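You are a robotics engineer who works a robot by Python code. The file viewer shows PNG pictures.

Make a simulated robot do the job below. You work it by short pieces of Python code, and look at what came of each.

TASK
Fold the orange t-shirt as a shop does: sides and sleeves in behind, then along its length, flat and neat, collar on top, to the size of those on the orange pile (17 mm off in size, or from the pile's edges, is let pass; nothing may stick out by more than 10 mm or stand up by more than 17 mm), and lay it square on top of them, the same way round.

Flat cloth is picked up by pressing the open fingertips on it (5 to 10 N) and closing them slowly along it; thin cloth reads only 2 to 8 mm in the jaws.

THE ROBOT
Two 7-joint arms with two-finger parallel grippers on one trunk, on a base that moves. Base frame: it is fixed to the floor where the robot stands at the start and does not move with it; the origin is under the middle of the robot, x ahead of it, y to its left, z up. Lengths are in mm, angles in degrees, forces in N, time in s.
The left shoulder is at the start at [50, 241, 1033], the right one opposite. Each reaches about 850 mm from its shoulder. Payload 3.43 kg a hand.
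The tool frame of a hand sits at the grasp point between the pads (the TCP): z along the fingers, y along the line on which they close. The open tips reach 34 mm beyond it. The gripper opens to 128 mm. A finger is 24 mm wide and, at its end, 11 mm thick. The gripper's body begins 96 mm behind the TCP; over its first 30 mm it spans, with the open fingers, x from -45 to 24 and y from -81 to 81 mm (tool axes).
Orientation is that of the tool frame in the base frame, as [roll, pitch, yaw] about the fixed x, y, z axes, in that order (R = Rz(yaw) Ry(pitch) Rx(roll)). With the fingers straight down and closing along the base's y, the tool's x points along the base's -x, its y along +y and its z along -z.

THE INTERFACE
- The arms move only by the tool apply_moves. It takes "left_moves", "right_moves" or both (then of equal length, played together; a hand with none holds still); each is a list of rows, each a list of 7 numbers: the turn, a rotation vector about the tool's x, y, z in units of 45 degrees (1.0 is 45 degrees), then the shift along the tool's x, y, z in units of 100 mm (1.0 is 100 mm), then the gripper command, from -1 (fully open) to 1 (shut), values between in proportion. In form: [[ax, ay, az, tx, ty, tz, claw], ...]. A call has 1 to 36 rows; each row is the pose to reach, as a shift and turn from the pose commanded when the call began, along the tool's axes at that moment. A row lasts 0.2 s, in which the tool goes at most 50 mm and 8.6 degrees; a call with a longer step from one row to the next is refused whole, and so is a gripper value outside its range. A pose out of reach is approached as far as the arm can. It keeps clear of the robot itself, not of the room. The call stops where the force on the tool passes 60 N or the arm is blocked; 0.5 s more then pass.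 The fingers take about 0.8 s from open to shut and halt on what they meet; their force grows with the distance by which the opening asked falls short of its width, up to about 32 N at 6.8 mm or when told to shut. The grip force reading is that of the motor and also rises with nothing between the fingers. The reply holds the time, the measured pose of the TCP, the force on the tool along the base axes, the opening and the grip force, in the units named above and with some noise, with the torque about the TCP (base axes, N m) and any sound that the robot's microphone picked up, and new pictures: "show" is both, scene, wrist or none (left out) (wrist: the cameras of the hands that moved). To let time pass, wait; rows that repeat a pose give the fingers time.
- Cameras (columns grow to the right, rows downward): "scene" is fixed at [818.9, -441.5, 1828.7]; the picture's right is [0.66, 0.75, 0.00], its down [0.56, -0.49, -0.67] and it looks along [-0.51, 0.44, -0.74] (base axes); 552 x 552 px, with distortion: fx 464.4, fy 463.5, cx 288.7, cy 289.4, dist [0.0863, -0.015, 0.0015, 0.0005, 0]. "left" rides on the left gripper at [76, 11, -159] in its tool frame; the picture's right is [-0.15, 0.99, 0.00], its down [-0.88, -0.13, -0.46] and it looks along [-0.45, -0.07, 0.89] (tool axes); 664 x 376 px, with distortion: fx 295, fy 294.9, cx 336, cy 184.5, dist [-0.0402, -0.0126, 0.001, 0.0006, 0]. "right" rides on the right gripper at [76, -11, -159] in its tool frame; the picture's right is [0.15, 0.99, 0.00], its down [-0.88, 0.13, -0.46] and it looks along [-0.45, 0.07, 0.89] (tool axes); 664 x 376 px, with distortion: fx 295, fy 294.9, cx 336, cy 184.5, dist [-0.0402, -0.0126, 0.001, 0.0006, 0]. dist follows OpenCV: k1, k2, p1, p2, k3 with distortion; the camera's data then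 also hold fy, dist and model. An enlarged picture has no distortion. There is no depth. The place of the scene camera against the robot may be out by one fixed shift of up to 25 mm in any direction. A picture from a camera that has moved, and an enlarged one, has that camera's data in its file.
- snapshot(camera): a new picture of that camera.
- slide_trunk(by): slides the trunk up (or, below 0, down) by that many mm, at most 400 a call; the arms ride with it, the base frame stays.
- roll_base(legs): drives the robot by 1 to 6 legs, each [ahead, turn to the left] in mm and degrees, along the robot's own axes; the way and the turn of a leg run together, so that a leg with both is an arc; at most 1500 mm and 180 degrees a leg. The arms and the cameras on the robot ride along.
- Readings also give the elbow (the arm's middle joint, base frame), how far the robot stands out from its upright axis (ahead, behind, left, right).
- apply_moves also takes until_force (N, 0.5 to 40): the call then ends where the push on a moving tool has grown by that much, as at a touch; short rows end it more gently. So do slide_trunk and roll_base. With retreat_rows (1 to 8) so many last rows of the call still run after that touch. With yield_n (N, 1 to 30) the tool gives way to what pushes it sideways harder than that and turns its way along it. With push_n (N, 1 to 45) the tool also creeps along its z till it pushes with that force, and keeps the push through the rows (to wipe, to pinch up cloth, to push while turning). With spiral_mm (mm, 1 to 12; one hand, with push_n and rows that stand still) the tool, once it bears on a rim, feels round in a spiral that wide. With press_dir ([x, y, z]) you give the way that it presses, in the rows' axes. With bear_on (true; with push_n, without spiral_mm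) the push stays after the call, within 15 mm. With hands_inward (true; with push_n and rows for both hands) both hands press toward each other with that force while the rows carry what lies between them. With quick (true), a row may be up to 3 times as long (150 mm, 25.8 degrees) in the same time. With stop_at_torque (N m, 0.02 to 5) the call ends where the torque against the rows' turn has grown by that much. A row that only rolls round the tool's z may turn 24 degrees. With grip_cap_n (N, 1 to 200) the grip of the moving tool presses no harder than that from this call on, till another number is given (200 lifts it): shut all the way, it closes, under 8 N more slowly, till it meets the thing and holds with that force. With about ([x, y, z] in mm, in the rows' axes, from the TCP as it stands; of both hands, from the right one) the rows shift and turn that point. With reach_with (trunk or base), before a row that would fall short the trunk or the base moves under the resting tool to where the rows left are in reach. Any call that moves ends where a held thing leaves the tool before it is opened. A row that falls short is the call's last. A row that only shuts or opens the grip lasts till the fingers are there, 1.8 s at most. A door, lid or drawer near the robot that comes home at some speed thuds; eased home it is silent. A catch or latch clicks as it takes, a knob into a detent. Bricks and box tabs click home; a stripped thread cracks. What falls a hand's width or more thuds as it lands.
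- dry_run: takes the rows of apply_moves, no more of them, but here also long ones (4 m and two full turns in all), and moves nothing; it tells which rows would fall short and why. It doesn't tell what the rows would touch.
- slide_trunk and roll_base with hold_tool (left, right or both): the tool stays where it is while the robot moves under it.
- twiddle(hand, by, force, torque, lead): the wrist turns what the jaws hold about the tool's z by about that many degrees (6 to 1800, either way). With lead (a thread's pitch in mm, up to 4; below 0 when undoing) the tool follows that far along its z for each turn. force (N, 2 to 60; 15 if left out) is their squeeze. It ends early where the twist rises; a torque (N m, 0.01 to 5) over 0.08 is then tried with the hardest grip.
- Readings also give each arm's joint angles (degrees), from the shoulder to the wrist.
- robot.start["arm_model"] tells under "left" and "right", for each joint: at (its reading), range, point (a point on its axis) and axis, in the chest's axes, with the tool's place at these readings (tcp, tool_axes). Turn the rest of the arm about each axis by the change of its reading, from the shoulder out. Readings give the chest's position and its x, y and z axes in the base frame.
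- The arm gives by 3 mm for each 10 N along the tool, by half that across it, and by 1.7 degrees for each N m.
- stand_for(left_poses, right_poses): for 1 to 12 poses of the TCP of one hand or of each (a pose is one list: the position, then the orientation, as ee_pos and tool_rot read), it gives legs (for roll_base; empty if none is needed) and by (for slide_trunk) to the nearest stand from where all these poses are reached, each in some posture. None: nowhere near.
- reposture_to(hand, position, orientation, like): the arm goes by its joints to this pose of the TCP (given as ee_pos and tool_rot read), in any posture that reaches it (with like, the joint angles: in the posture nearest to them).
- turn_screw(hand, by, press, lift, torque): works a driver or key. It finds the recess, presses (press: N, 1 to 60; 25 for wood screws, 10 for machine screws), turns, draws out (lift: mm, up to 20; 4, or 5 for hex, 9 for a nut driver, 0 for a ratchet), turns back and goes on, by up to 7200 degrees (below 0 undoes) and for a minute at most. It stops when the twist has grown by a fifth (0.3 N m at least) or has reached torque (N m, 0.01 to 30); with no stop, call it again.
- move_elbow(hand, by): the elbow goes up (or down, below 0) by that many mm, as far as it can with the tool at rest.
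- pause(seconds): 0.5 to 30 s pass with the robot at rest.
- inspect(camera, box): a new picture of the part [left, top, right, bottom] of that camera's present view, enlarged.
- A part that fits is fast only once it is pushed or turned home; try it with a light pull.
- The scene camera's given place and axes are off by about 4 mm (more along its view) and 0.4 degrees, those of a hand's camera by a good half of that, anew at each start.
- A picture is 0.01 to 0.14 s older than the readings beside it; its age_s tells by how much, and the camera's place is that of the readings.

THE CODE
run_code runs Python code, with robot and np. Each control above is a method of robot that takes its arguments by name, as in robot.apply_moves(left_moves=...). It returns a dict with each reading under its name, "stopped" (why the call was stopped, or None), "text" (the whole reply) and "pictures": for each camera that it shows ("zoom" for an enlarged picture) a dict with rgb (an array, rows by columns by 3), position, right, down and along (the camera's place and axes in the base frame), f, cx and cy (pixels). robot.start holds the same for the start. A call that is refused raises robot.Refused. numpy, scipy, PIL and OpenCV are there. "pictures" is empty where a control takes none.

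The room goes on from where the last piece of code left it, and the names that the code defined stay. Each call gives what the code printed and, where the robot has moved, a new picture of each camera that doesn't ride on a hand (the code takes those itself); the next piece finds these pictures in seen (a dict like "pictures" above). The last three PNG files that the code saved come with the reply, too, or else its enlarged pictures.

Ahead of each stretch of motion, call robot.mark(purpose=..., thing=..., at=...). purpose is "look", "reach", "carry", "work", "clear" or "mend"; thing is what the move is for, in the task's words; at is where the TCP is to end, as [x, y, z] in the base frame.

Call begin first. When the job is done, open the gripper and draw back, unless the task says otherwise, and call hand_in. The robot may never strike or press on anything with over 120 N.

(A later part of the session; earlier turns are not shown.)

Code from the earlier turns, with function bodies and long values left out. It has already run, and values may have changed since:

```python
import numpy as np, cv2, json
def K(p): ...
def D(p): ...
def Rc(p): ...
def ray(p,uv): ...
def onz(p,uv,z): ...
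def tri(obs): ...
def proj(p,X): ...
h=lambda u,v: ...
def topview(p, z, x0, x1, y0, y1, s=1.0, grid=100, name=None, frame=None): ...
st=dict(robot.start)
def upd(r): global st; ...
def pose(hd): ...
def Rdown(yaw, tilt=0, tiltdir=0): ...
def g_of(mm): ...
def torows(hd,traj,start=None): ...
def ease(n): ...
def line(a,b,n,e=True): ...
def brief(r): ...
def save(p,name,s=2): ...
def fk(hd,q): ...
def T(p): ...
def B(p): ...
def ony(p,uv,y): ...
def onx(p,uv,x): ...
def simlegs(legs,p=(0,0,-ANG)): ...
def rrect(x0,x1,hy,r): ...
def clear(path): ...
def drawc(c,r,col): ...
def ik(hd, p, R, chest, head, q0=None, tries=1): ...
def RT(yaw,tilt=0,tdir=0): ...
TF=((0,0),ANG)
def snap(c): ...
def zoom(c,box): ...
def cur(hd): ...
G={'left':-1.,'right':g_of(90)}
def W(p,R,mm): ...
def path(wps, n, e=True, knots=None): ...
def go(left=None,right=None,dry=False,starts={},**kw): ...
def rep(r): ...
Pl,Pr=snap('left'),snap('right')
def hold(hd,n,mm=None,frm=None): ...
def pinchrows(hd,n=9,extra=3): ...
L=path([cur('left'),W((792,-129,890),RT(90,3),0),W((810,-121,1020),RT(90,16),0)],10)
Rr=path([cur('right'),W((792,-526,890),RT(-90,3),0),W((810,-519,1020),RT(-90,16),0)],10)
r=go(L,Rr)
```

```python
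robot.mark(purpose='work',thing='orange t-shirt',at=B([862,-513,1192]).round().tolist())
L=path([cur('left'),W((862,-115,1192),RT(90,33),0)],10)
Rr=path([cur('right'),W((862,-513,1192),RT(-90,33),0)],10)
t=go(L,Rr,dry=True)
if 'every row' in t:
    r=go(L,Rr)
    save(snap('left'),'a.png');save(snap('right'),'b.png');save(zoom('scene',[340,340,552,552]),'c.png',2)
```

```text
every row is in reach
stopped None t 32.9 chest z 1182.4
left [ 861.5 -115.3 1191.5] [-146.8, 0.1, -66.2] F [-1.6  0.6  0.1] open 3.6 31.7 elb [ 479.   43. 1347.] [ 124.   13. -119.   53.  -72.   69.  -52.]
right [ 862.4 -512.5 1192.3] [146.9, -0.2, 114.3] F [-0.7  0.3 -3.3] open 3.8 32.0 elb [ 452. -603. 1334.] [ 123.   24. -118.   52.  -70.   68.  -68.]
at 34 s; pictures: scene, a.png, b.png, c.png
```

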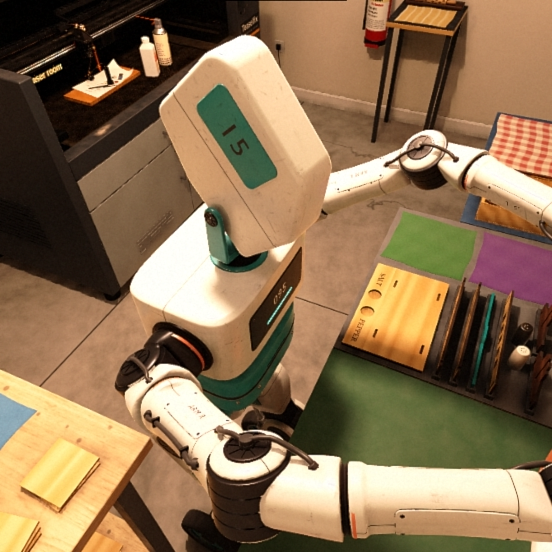

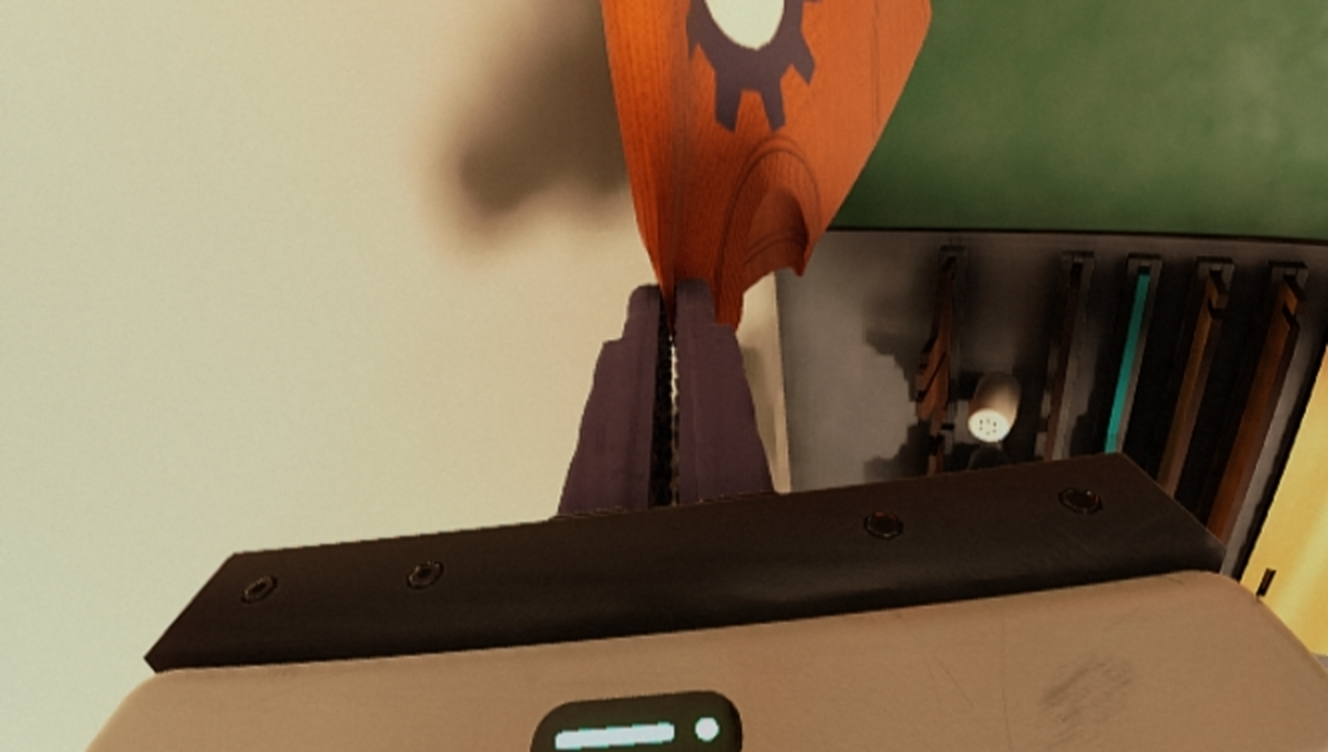

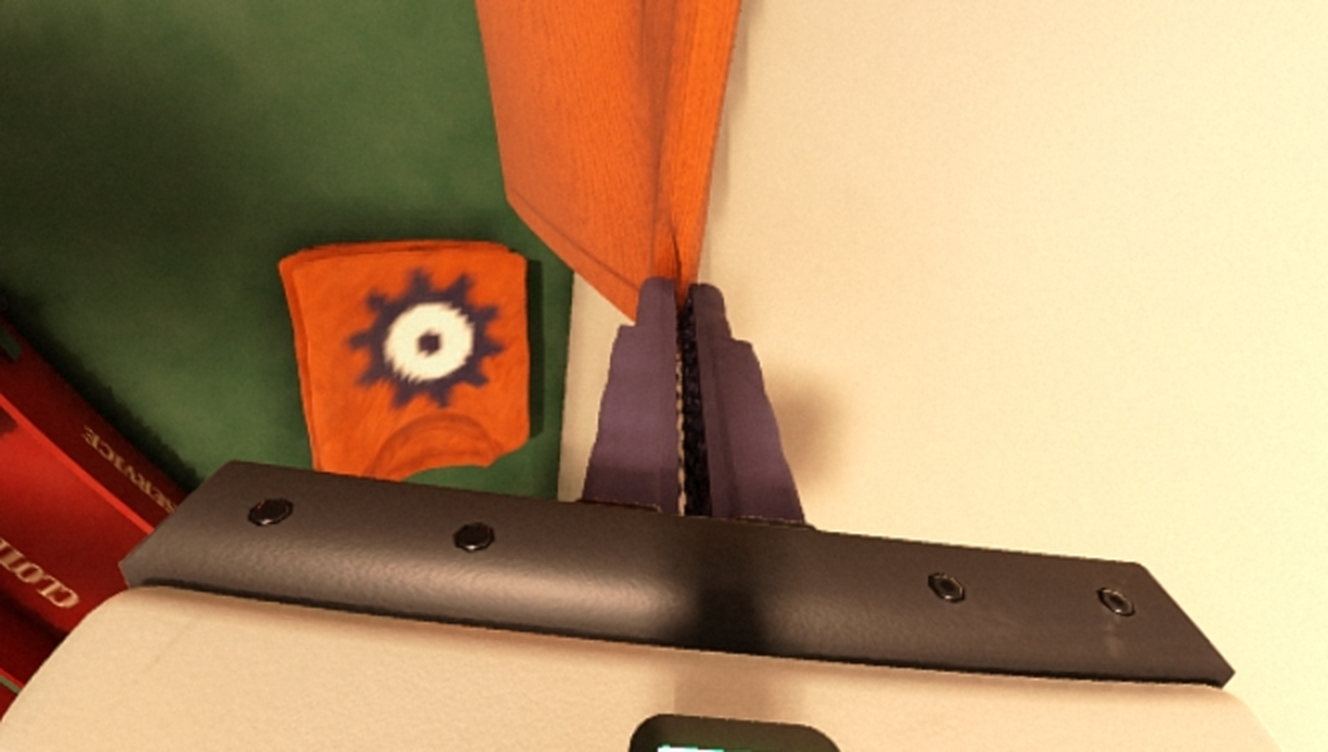

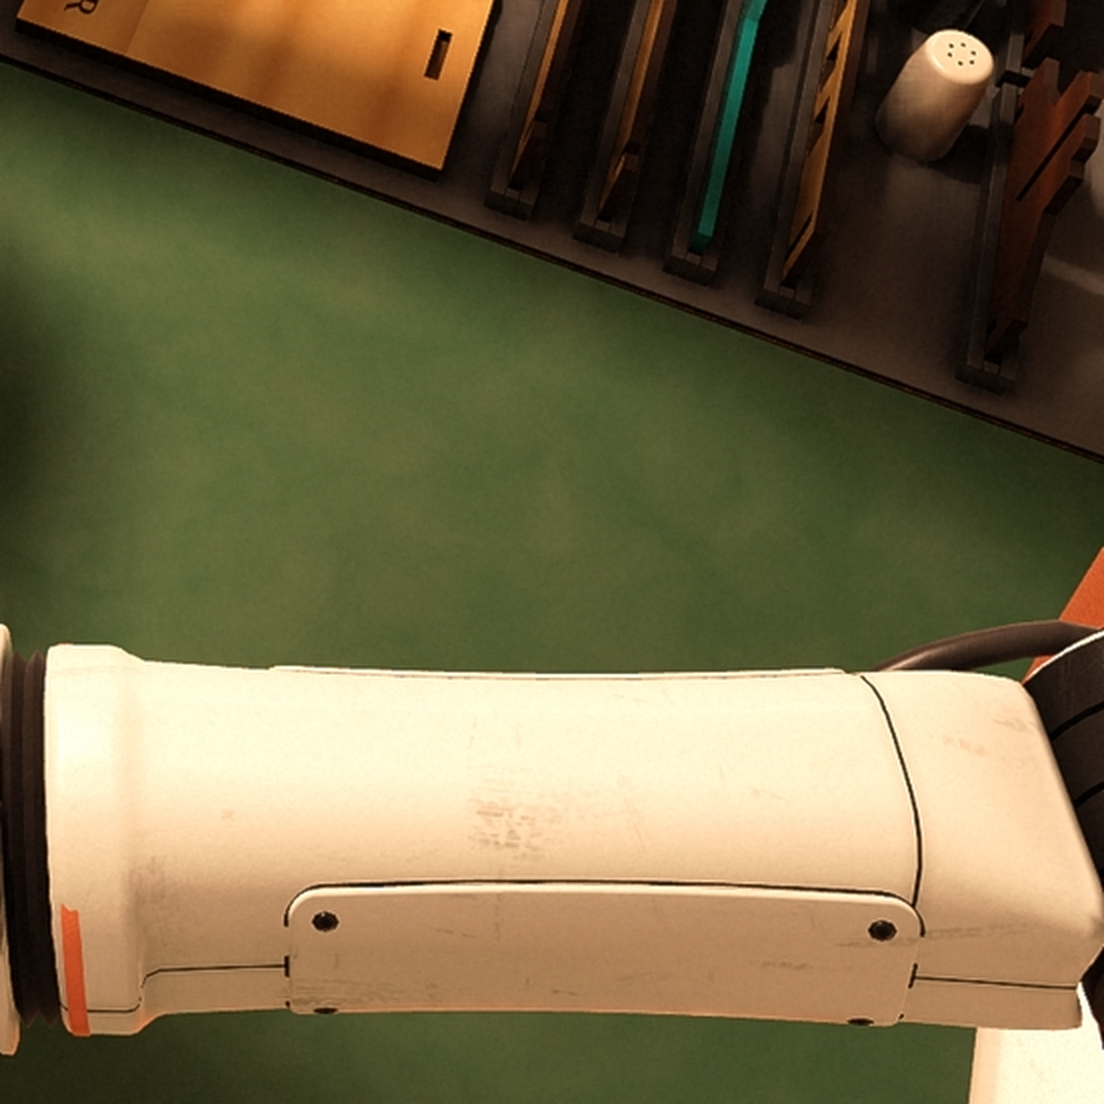

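```python
def TIP(u,v,z,R,mm=0):
    return (B([u,v,z])-R.apply([0,0,34]),R,g_of(mm))
pts=[(855,1138,33),(815,1120,32),(670,1000,28),(548,872,22),(500,816,18)]
L=path([cur('left')]+[TIP(u,-115,z,RT(90,t)) for u,z,t in pts],30)
Rr=path([cur('right')]+[TIP(u,-513,z,RT(-90,t)) for u,z,t in pts],30)
t=go(L,Rr,dry=True)
for hd,tr in(('left',L),('right',Rr)):
    q=np.array(st[hd+'_joint angles'])
    for i,(p,R,g) in enumerate(tr):
        q,e,pp=ik(hd,p,R,np.array(st['chest position']),22.5,q)
        if i%5==4:print(hd,T(p),q.round(),round(e,1),T(pp[3]))
```

```text
every row is in reach
left [ 809.7 -115.  1154.6] [ 129.   21. -122.   76.  -76.   64.  -39.] 0.0 [ 458.7   84.5 1361.8]
left [ 733.5 -115.  1103.6] [ 134.   27. -126.   99.  -81.   60.  -23.] 0.0 [ 435.5  118.  1371.4]
left [ 654.3 -115.  1030.3] [ 135.   30. -130.  119.  -92.   56.   -4.] 0.0 [ 430.2  131.6 1368. ]
left [ 582.  -115.   956.1] [ 129.   28. -134.  132. -105.   55.   15.] 0.0 [ 449.6  124.8 1348.9]
left [ 524.9 -115.   891.5] [ 119.   25. -136.  138. -120.   58.   30.] 0.0 [ 481.8  108.1 1308.7]
left [ 489.5 -115.   848.3] [ 110.   23. -138.  139. -128.   60.   38.] 0.0 [ 502.1   95.3 1269.9]
right [ 810.4 -513.  1154.9] [ 129.   34. -122.   75.  -76.   63.  -55.] 0.0 [ 417.6 -651.3 1339.7]
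right [ 733.9 -513.  1103.9] [ 134.   44. -127.   99.  -83.   61.  -42.] 0.0 [ 377.6 -695.6 1335.1]
right [ 654.6 -513.  1030.5] [ 135.   53. -133.  119.  -95.   59.  -28.] 0.0 [ 348.7 -729.6 1312.4]
right [ 582.2 -513.   956.3] [ 131.   60. -140.  133. -109.   58.  -16.] 0.0 [ 336.3 -749.8 1282.2]
right [ 525.  -513.   891.6] [ 123.   62. -145.  140. -124.   58.   -7.] 0.0 [ 337.8 -758.6 1251.9]
right [ 489.5 -513.   848.3] [ 112.   64. -145.  142. -133.   59.   -2.] 0.0 [ 342.1 -762.3 1223.4]
at 34 s; pictures: scene
```

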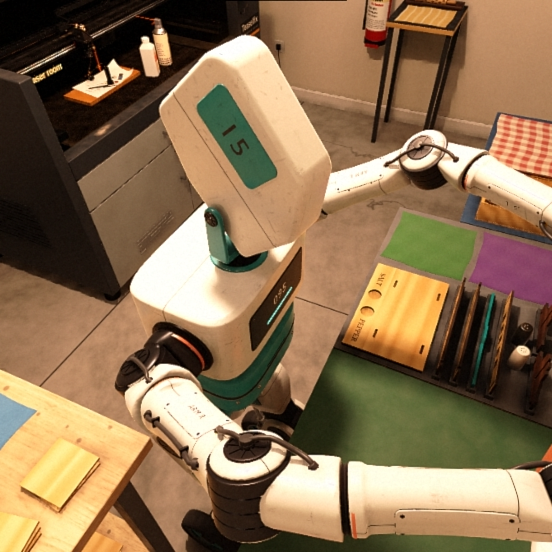

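```python
robot.mark(purpose='work',thing='orange t-shirt',at=Rr[-1][0].round().tolist())
Lrest,Rrest=L[20:],Rr[20:]
r=go(L[:20],Rr[:20])
save(snap('left'),'a.png');save(snap('right'),'b.png');save(zoom('scene',[320,340,532,552]),'c.png',2)
```

```text
stopped None t 38.9 chest z 1182.6
left [ 581.6 -115.3  956.9] [-155.7, -0.2, -65.9] F [-0.5 -0.2  2.8] open 3.6 32.4 elb [ 456.  147. 1319.] [ 123.   33. -127.  132. -107.   62.   12.]
right [ 581.5 -514.   957.3] [155.4, 0.1, 114.1] F [-0.1  1.4 -1. ] open 3.8 31.7 elb [ 332. -764. 1241.] [ 118.   65. -124.  134. -111.   67.  -20.]
at 40 s; pictures: scene, a.png, b.png, c.png
```

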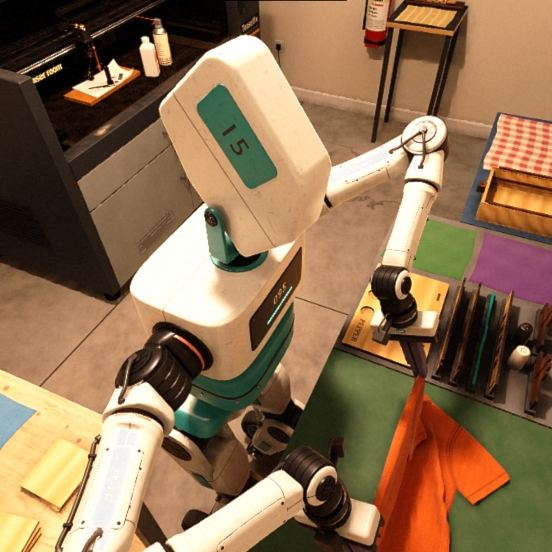

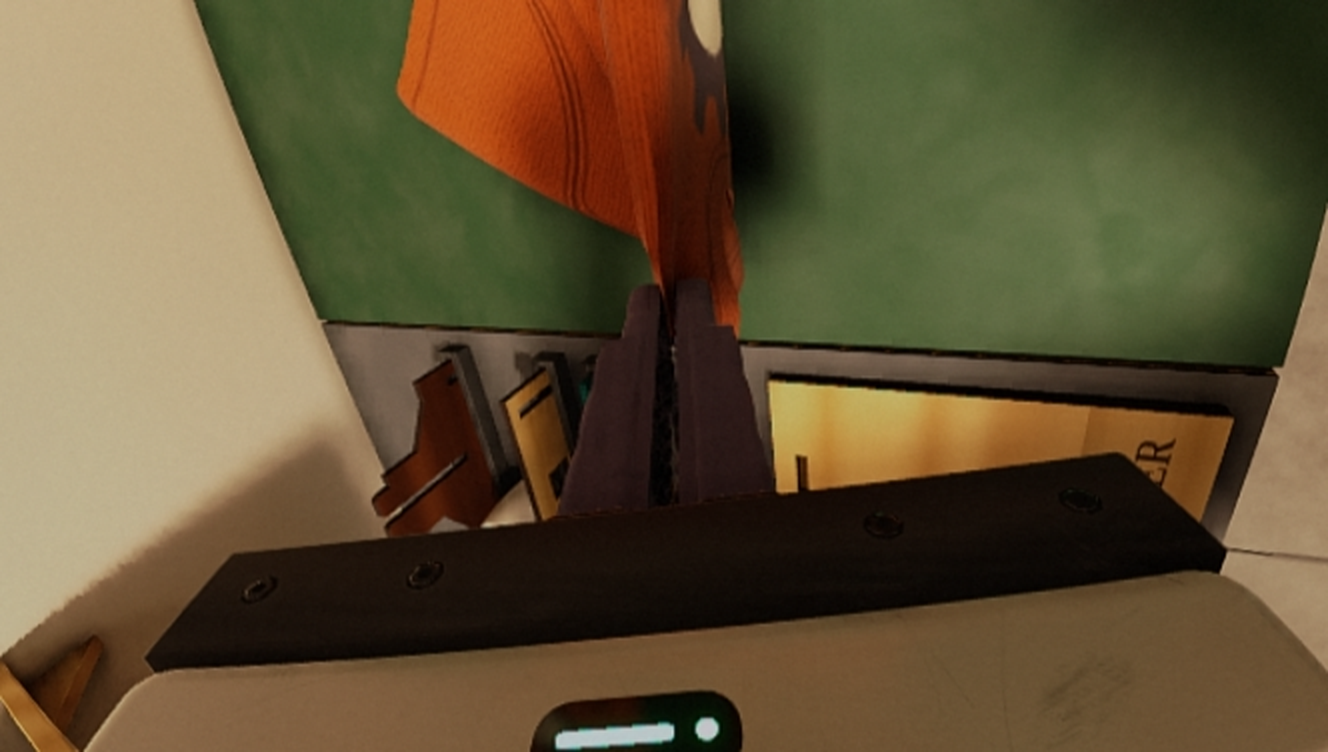

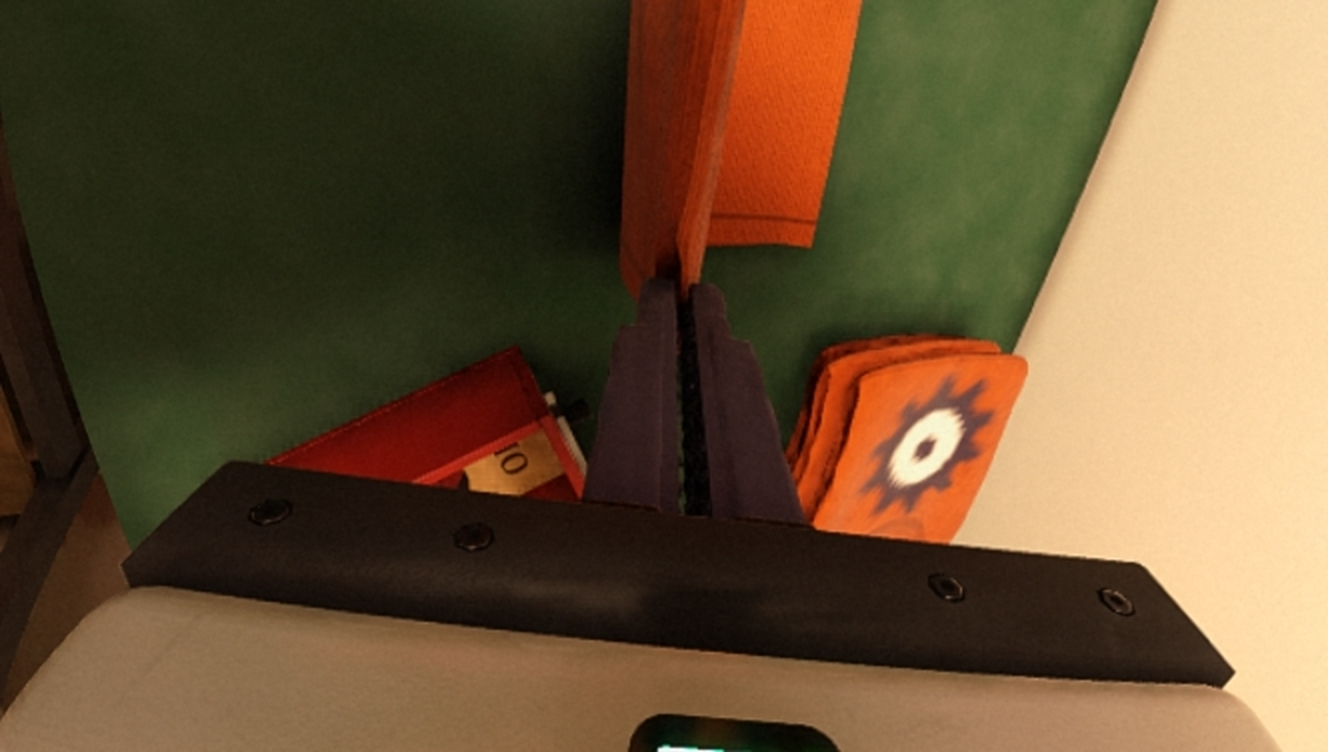

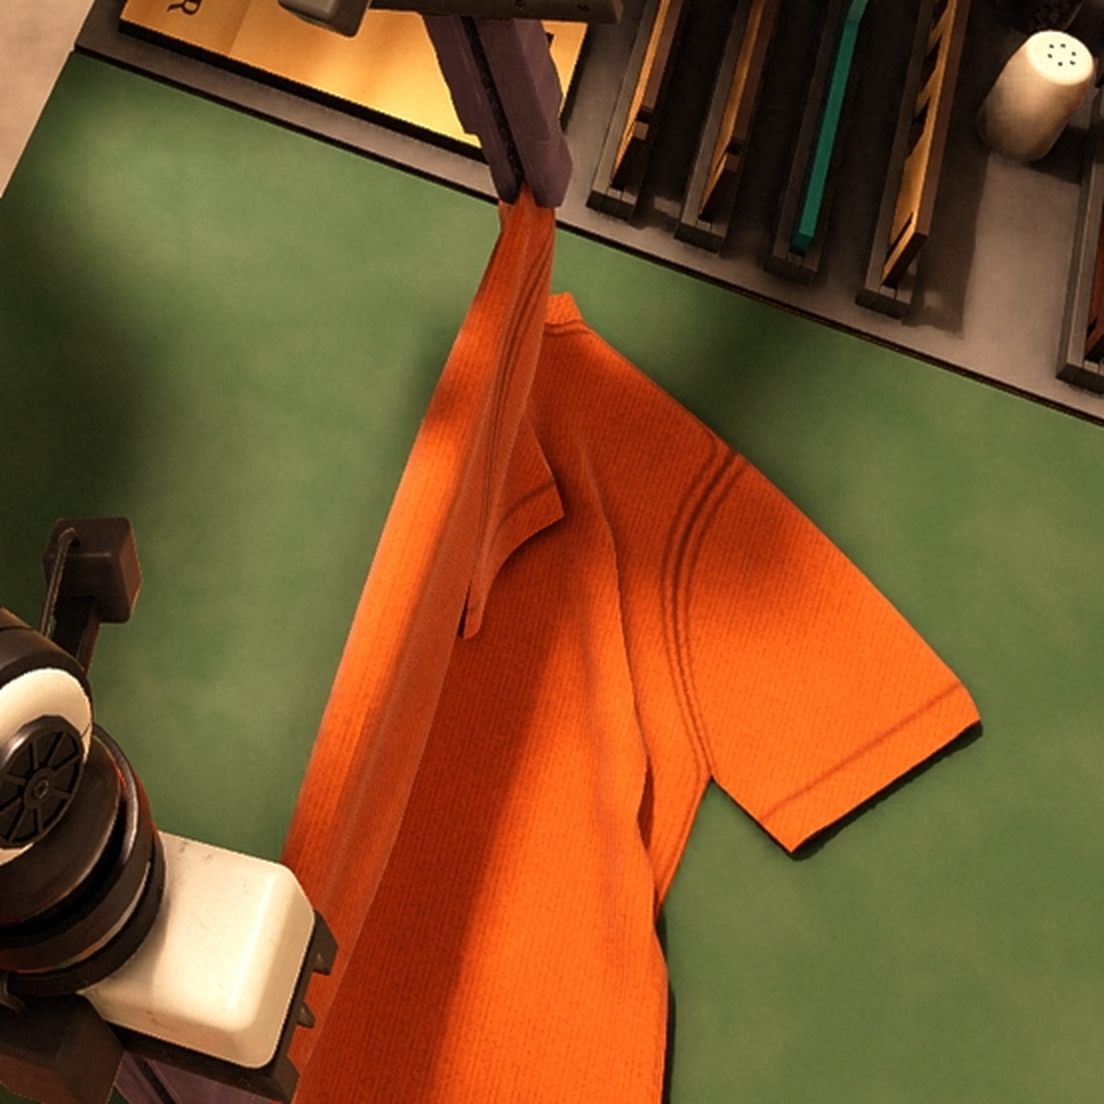

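```python
def sc(box=(320,340,532,552)):
    Z=dict(zoom('scene',box));Z['position']=np.array(Z['position'])+B([-1,-9,0]);return Z
Z=sc();topview(Z,802,400,900,-560,-30,2,grid=50,name='a.png',frame=TF)
Pr=snap('right');Pl=snap('left')
print([T(onz(Pr,h(*x),801)) for x in[(811,247),(862,0)]],[T(onz(Pl,h(*x),801)) for x in[(397,95)]])
save(zoom('scene',[410,420,500,540]),'b.png',2)
```

```text
[array([ 754. , -525.3,  801. ]), array([ 746.2, -386.2,  801. ])] [array([ 831.1, -207.1,  801. ])]
at 40 s; pictures: a.png, b.png
```

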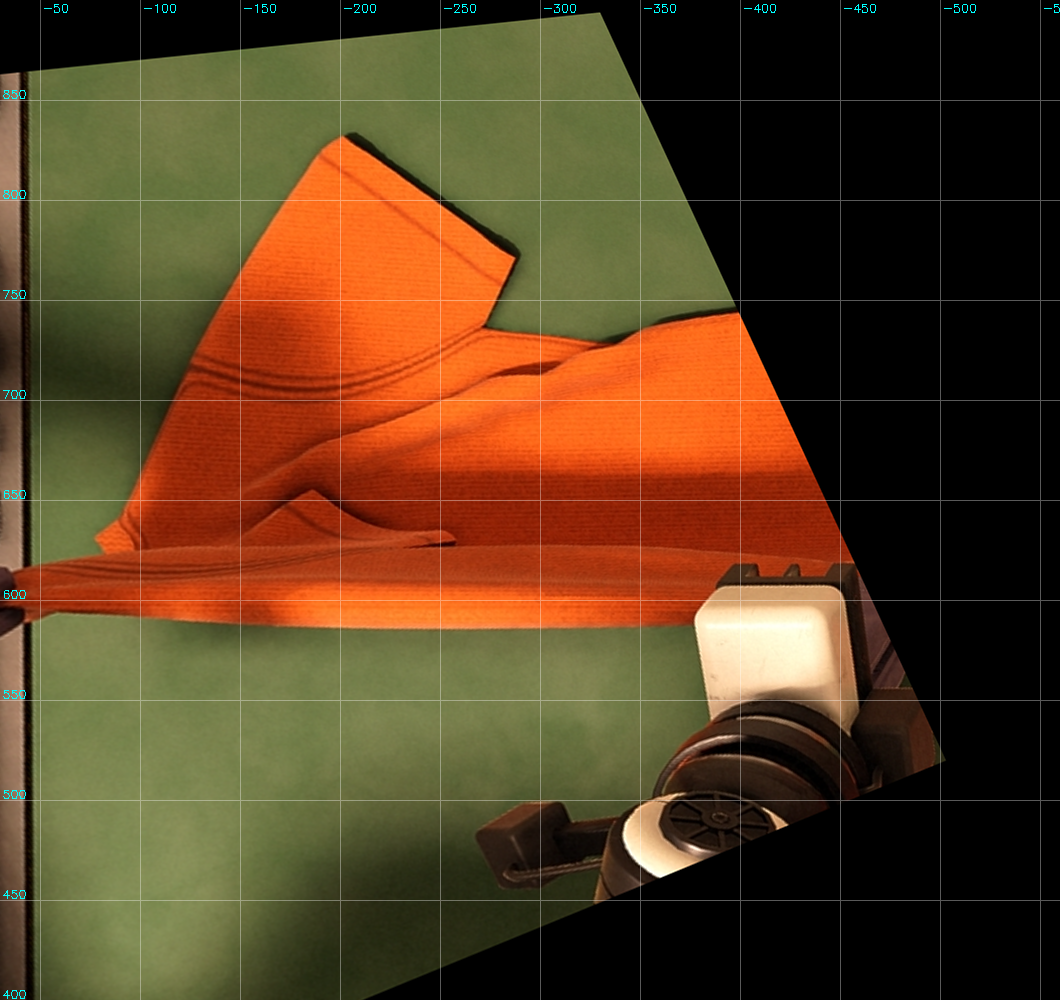

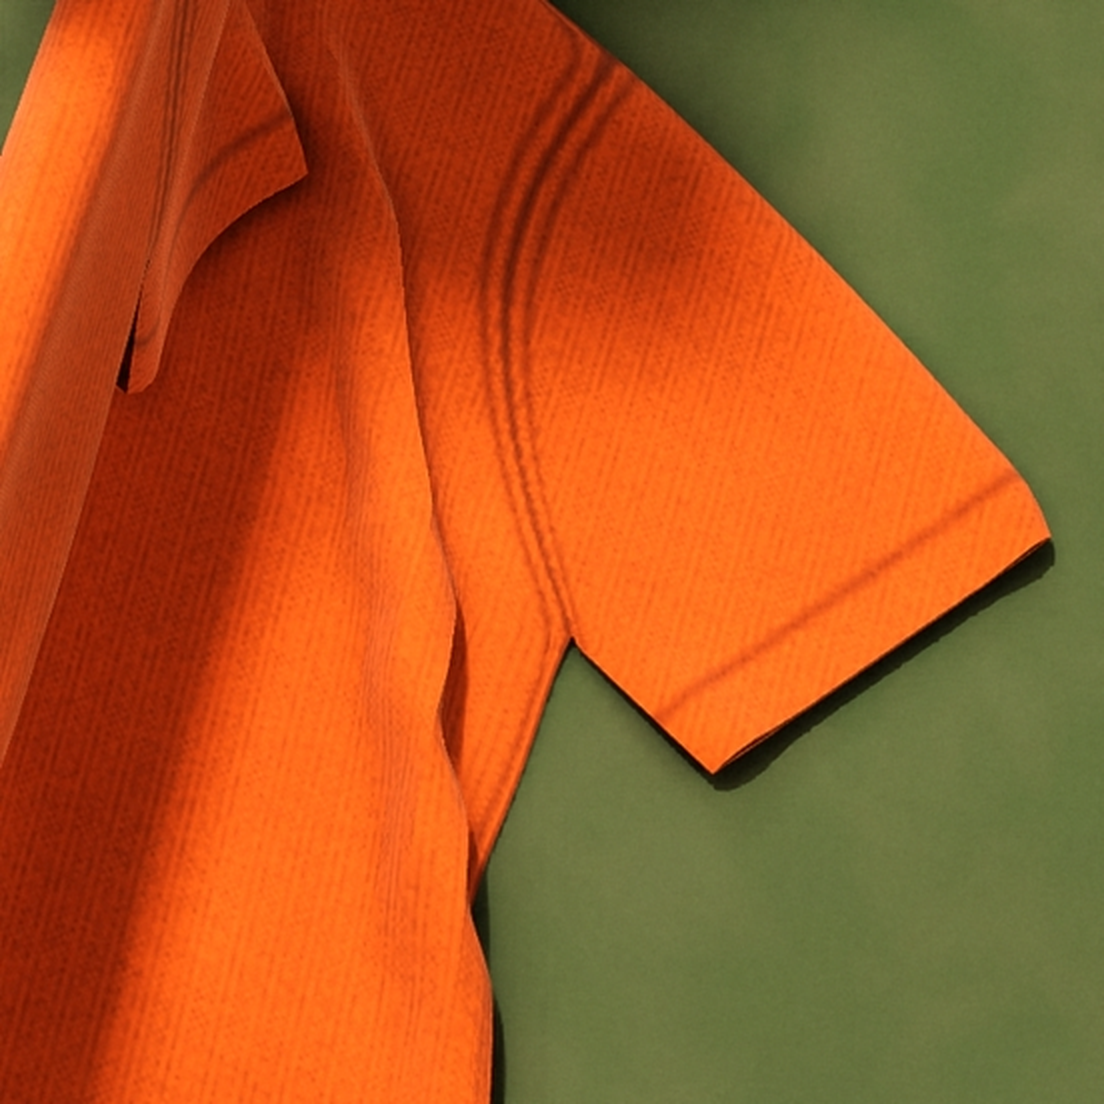

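```python
pts=[(540,868,21),(497,816,18)]
L=path([cur('left')]+[TIP(u,-115,z,RT(90,t)) for u,z,t in pts],11)
Rr=path([cur('right')]+[TIP(u,-513,z,RT(-90,t)) for u,z,t in pts],11)
t=go(L,Rr,dry=True)
if 'every row' in t:
    r=go(L,Rr)
    save(snap('left'),'a.png');save(snap('right'),'b.png');Z=sc((300,340,512,552));save(Z,'c.png',2)
```

```text
every row is in reach
stopped None t 42.2 chest z 1182.8
left [ 486.6 -114.8  848.5] [-161.9, 0.0, -65.8] F [1.7 1.  1. ] open 3.6 31.6 elb [ 498.  129. 1226.] [ 102.   30. -130.  140. -128.   69.   31.]
right [ 486.3 -512.9  848.3] [162.3, 0.1, 114.2] F [ 1.3  0.4 -0.9] open 3.8 31.4 elb [ 315. -776. 1178.] [  93.   71. -123.  142. -133.   67.  -10.]
at 42 s; pictures: scene, a.png, b.png, c.png
```

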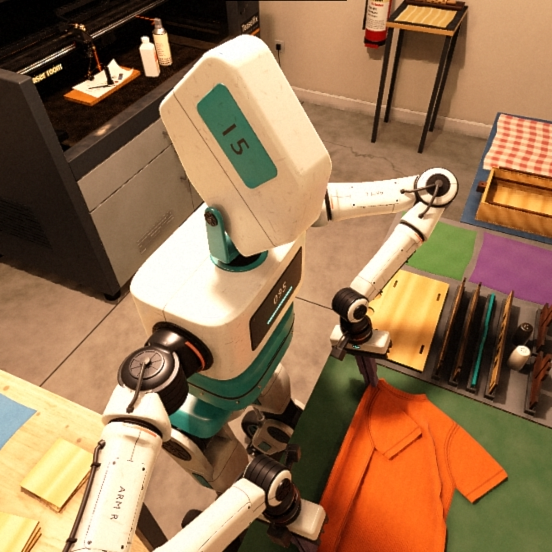

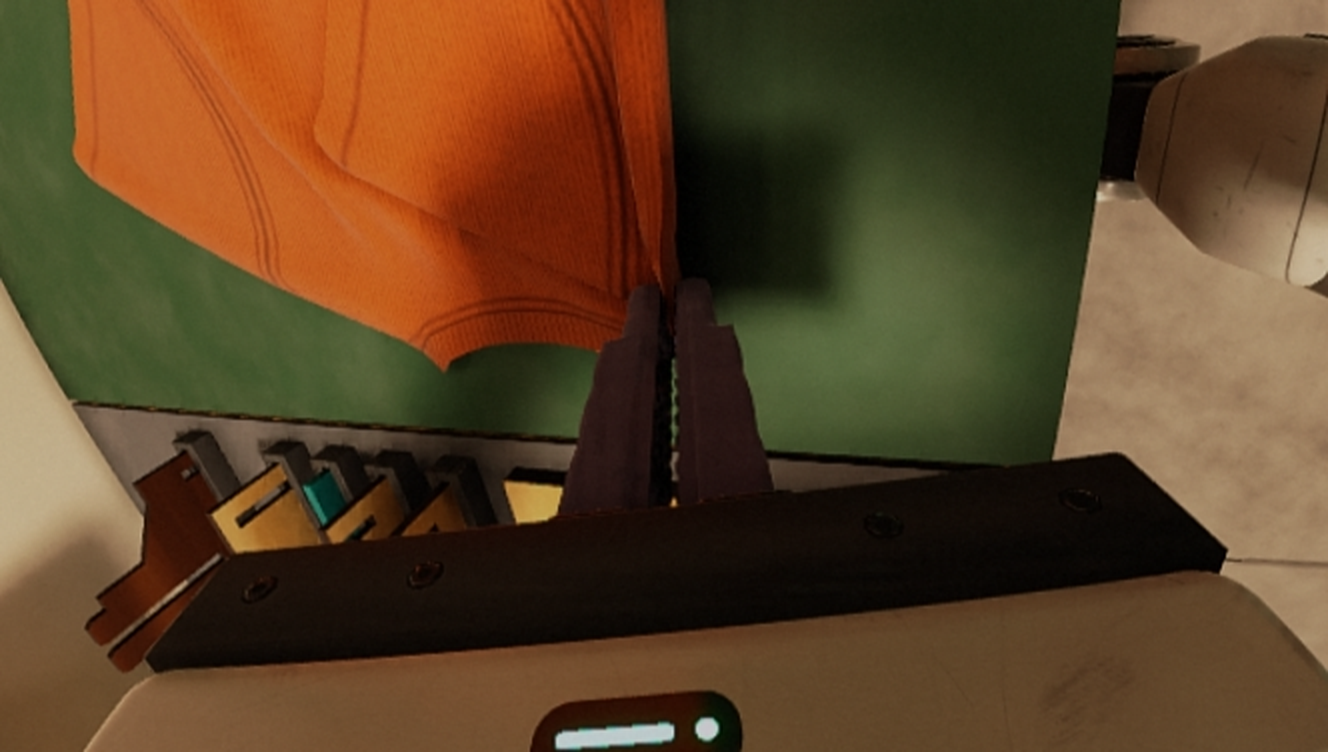

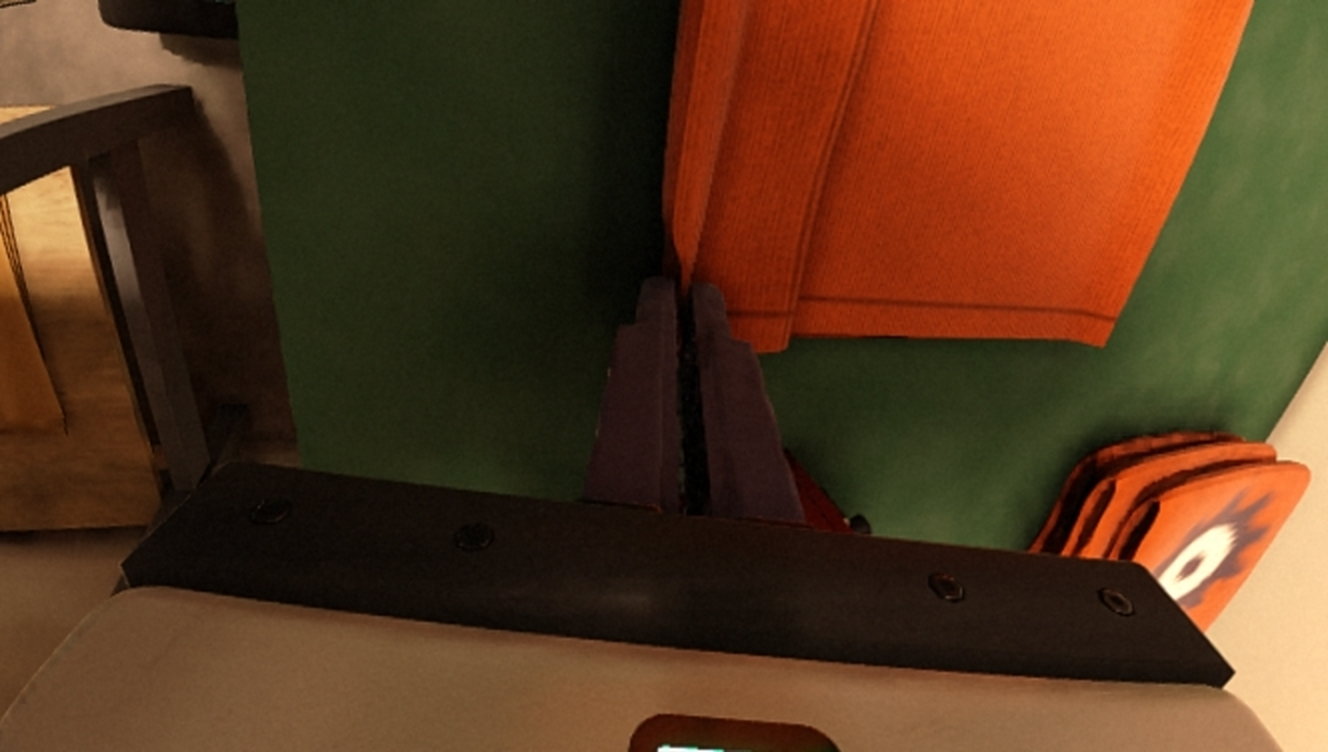

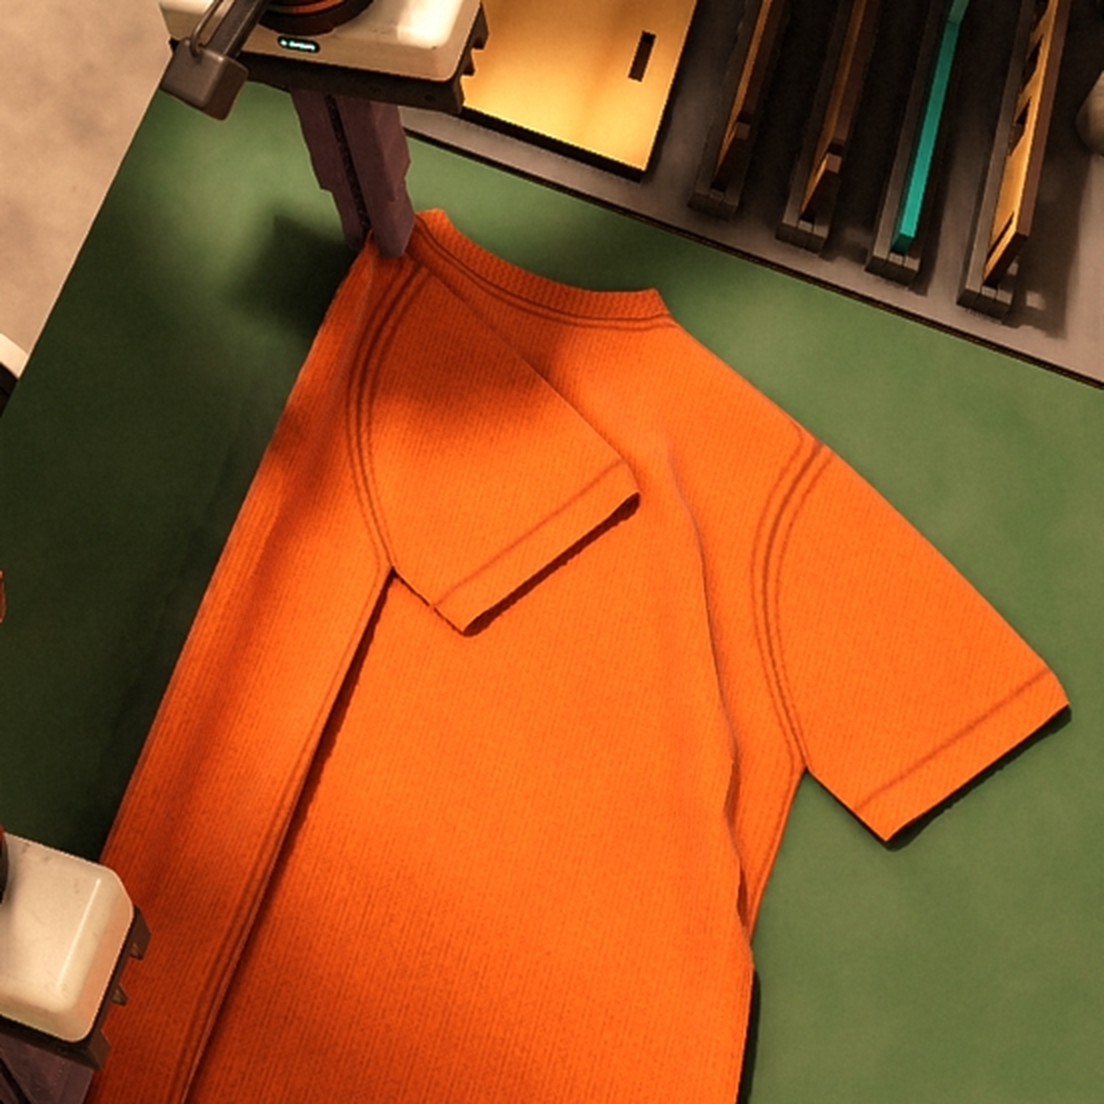

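```python
robot.mark(purpose='clear',thing='orange t-shirt',at=B([500,-513,930]).round().tolist())
def rel(hd,v,yaw):
    a=line(cur(hd),TIP(485,v,815,RT(yaw,14),36),4,e=False)
    a+=[a[-1]]
    a+=path([a[-1],TIP(478,v,850,RT(yaw,8),40),TIP(505,v,905,RT(yaw,2),40)],7)
    return a
L=rel('left',-115,90);Rr=rel('right',-513,-90)
t=go(L,Rr,dry=True)
if 'every row' in t:
    r=go(L,Rr)
    Pl,Pr=snap('left'),snap('right');Z=sc((300,340,512,552));save(Z,'c.png',2)
    topview(Z,803,400,900,-560,-30,2,grid=50,name='a.png',frame=TF);topview(Pr,803,400,900,-600,-300,2,grid=50,name='b.png',frame=TF)
```

```text
every row is in reach
stopped None t 45.0 chest z 1183.1
left [ 504.2 -115.1  939.4] [-178.2, 0.0, -65.9] F [ 2.6 -0.4  2.6] open 40.0 0.1 elb [ 463.  163. 1284.] [ 115.   37. -118.  129.  -84.   68.   -2.]
right [ 503.8 -513.5  940. ] [178.1, -0.1, 114.0] F [-1.1  1.6 -0.8] open 39.8 0.1 elb [ 336. -766. 1217.] [ 107.   66. -110.  131.  -90.   81.  -28.]
at 45 s; pictures: scene, c.png, a.png, b.png
```

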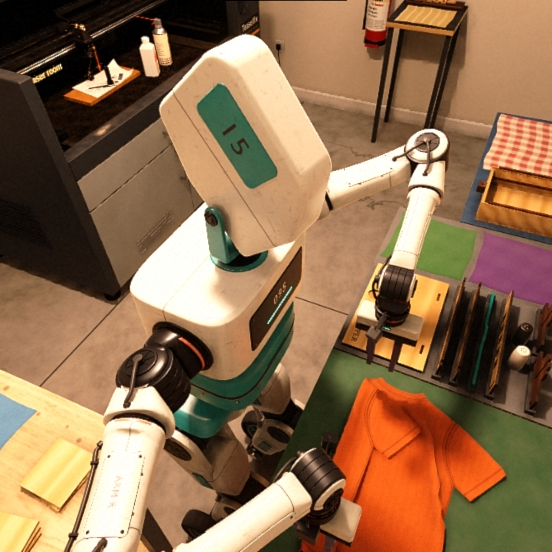

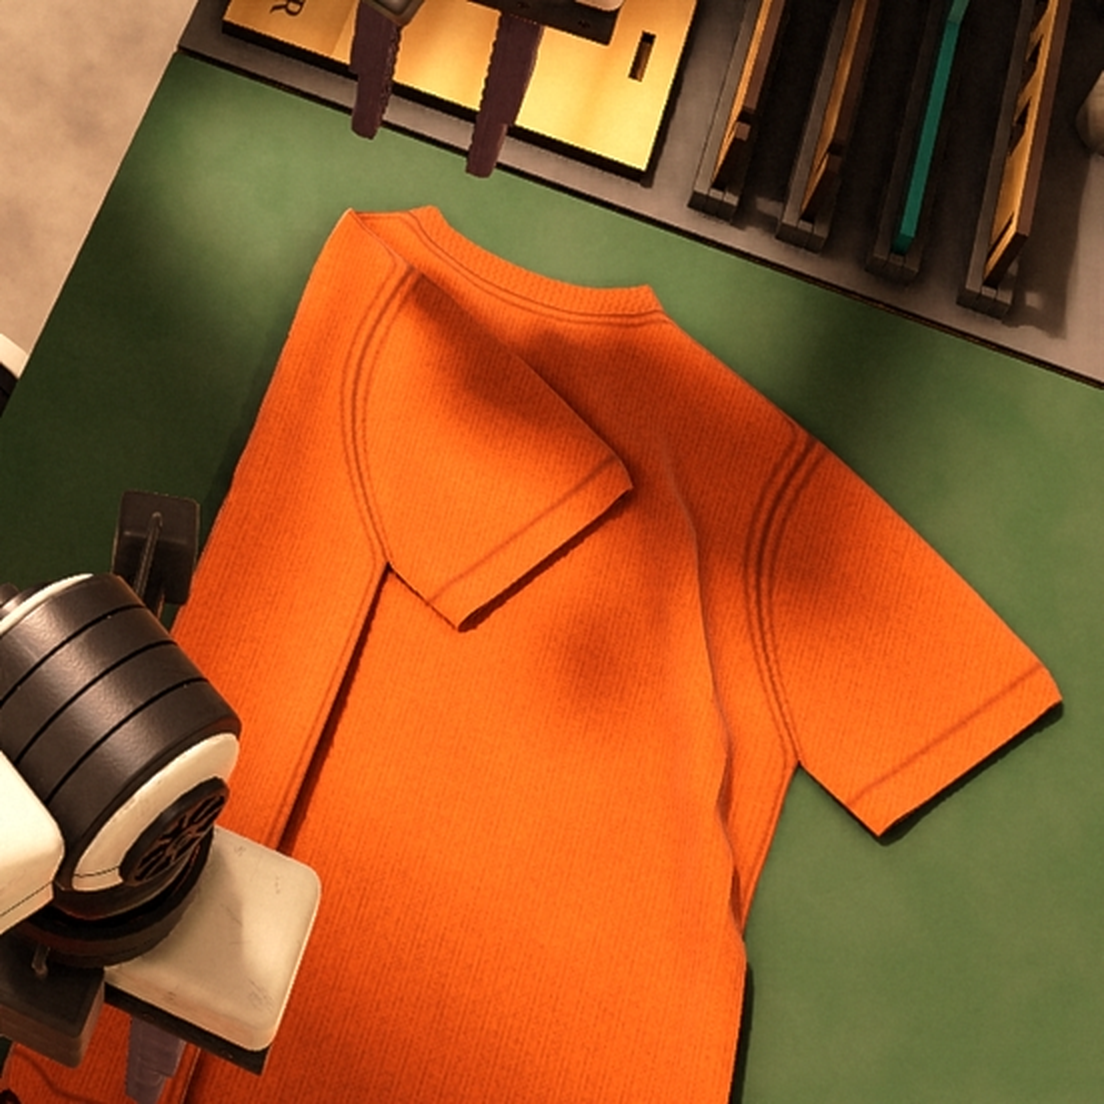

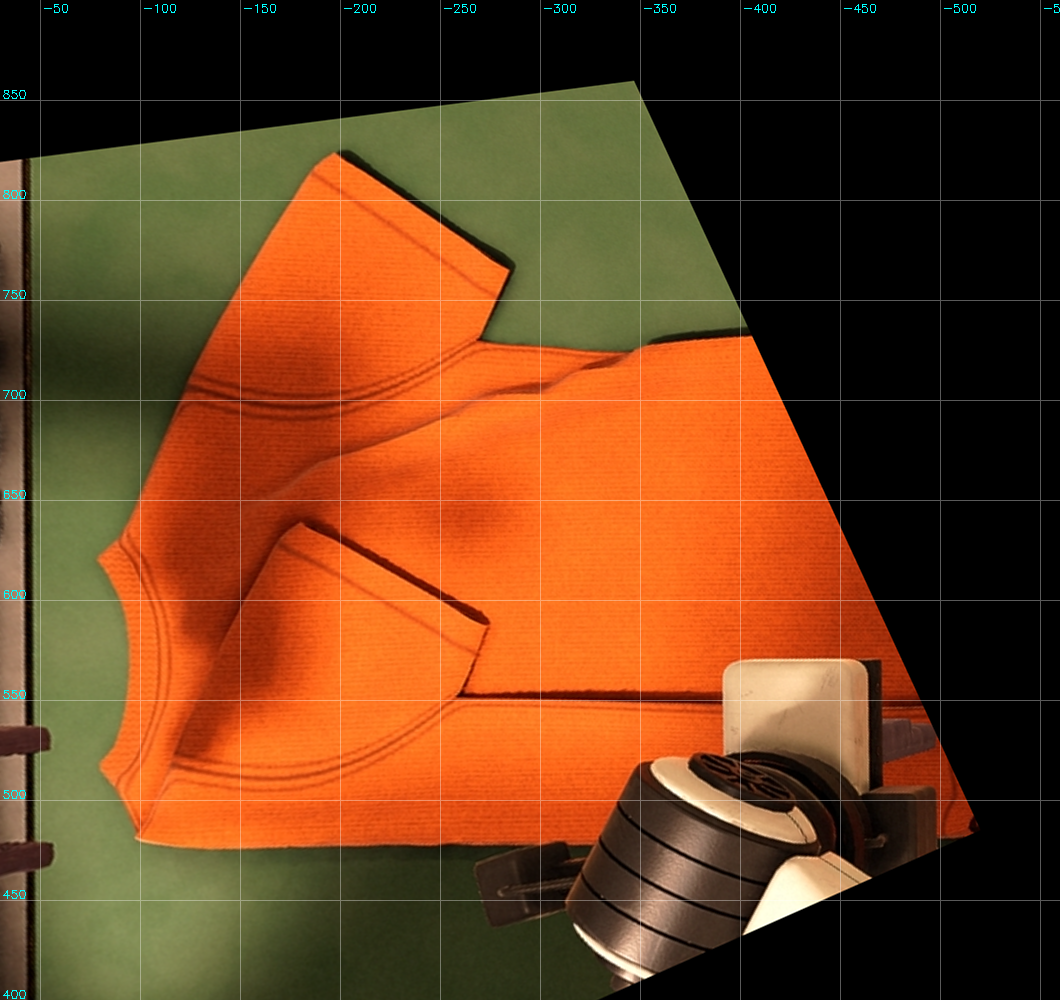

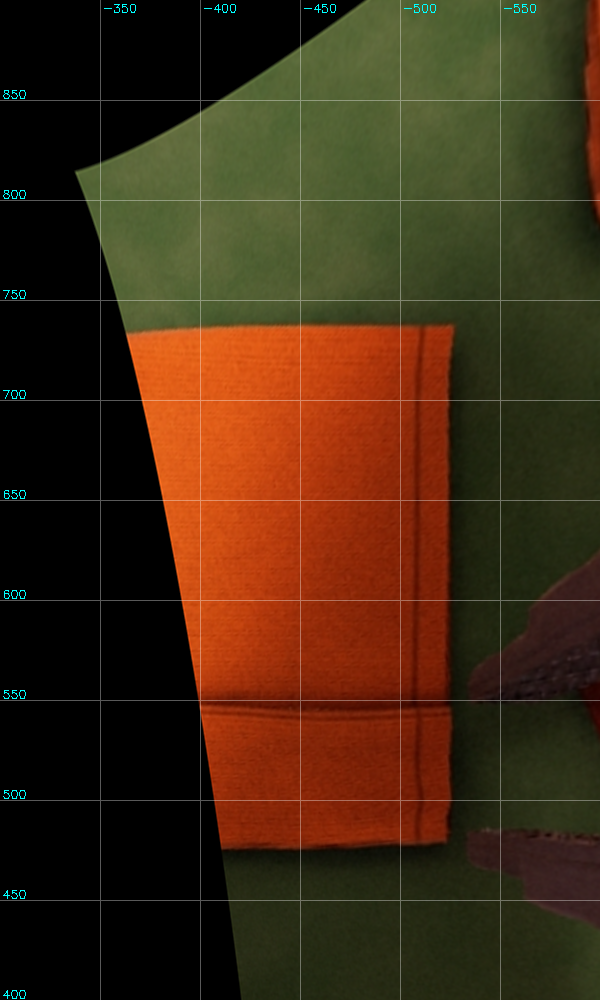

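```python
robot.mark(purpose='reach',thing='orange t-shirt',at=B([715,-511,836]).round().tolist())
RL=RT(90,8,-90)
L=path([cur('left'),TIP(700,-200,890,RT(90,5,-90),34),TIP(781,-225,812,RL,33)],13)
Rr=path([cur('right'),TIP(660,-511,885,RT(-90),34),TIP(715,-511,812,RT(-90),33)],13)
t=go(L,Rr,dry=True)
if 'every row' in t:
    r=go(L,Rr)
    Pl,Pr=snap('left'),snap('right');save(Pl,'a.png');save(Pr,'b.png')
```

```text
every row is in reach
stopped None t 48.1 chest z 1183.0
left [ 780.5 -220.3  845.9] [-180.0, -8.0, -66.0] F [1.5 0.5 1. ] open 33.0 0.1 elb [ 527.  -42. 1147.] [  84.   -2. -108.   31.  -70.   72.  -58.]
right [ 714.7 -511.3  846.2] [179.8, -0.1, 113.9] F [-0.7 -0.3 -2. ] open 33.8 0.1 elb [ 467. -655. 1178.] [  90.   35. -110.   72.  -83.   71.  -56.]
at 48 s; pictures: scene, a.png, b.png
```

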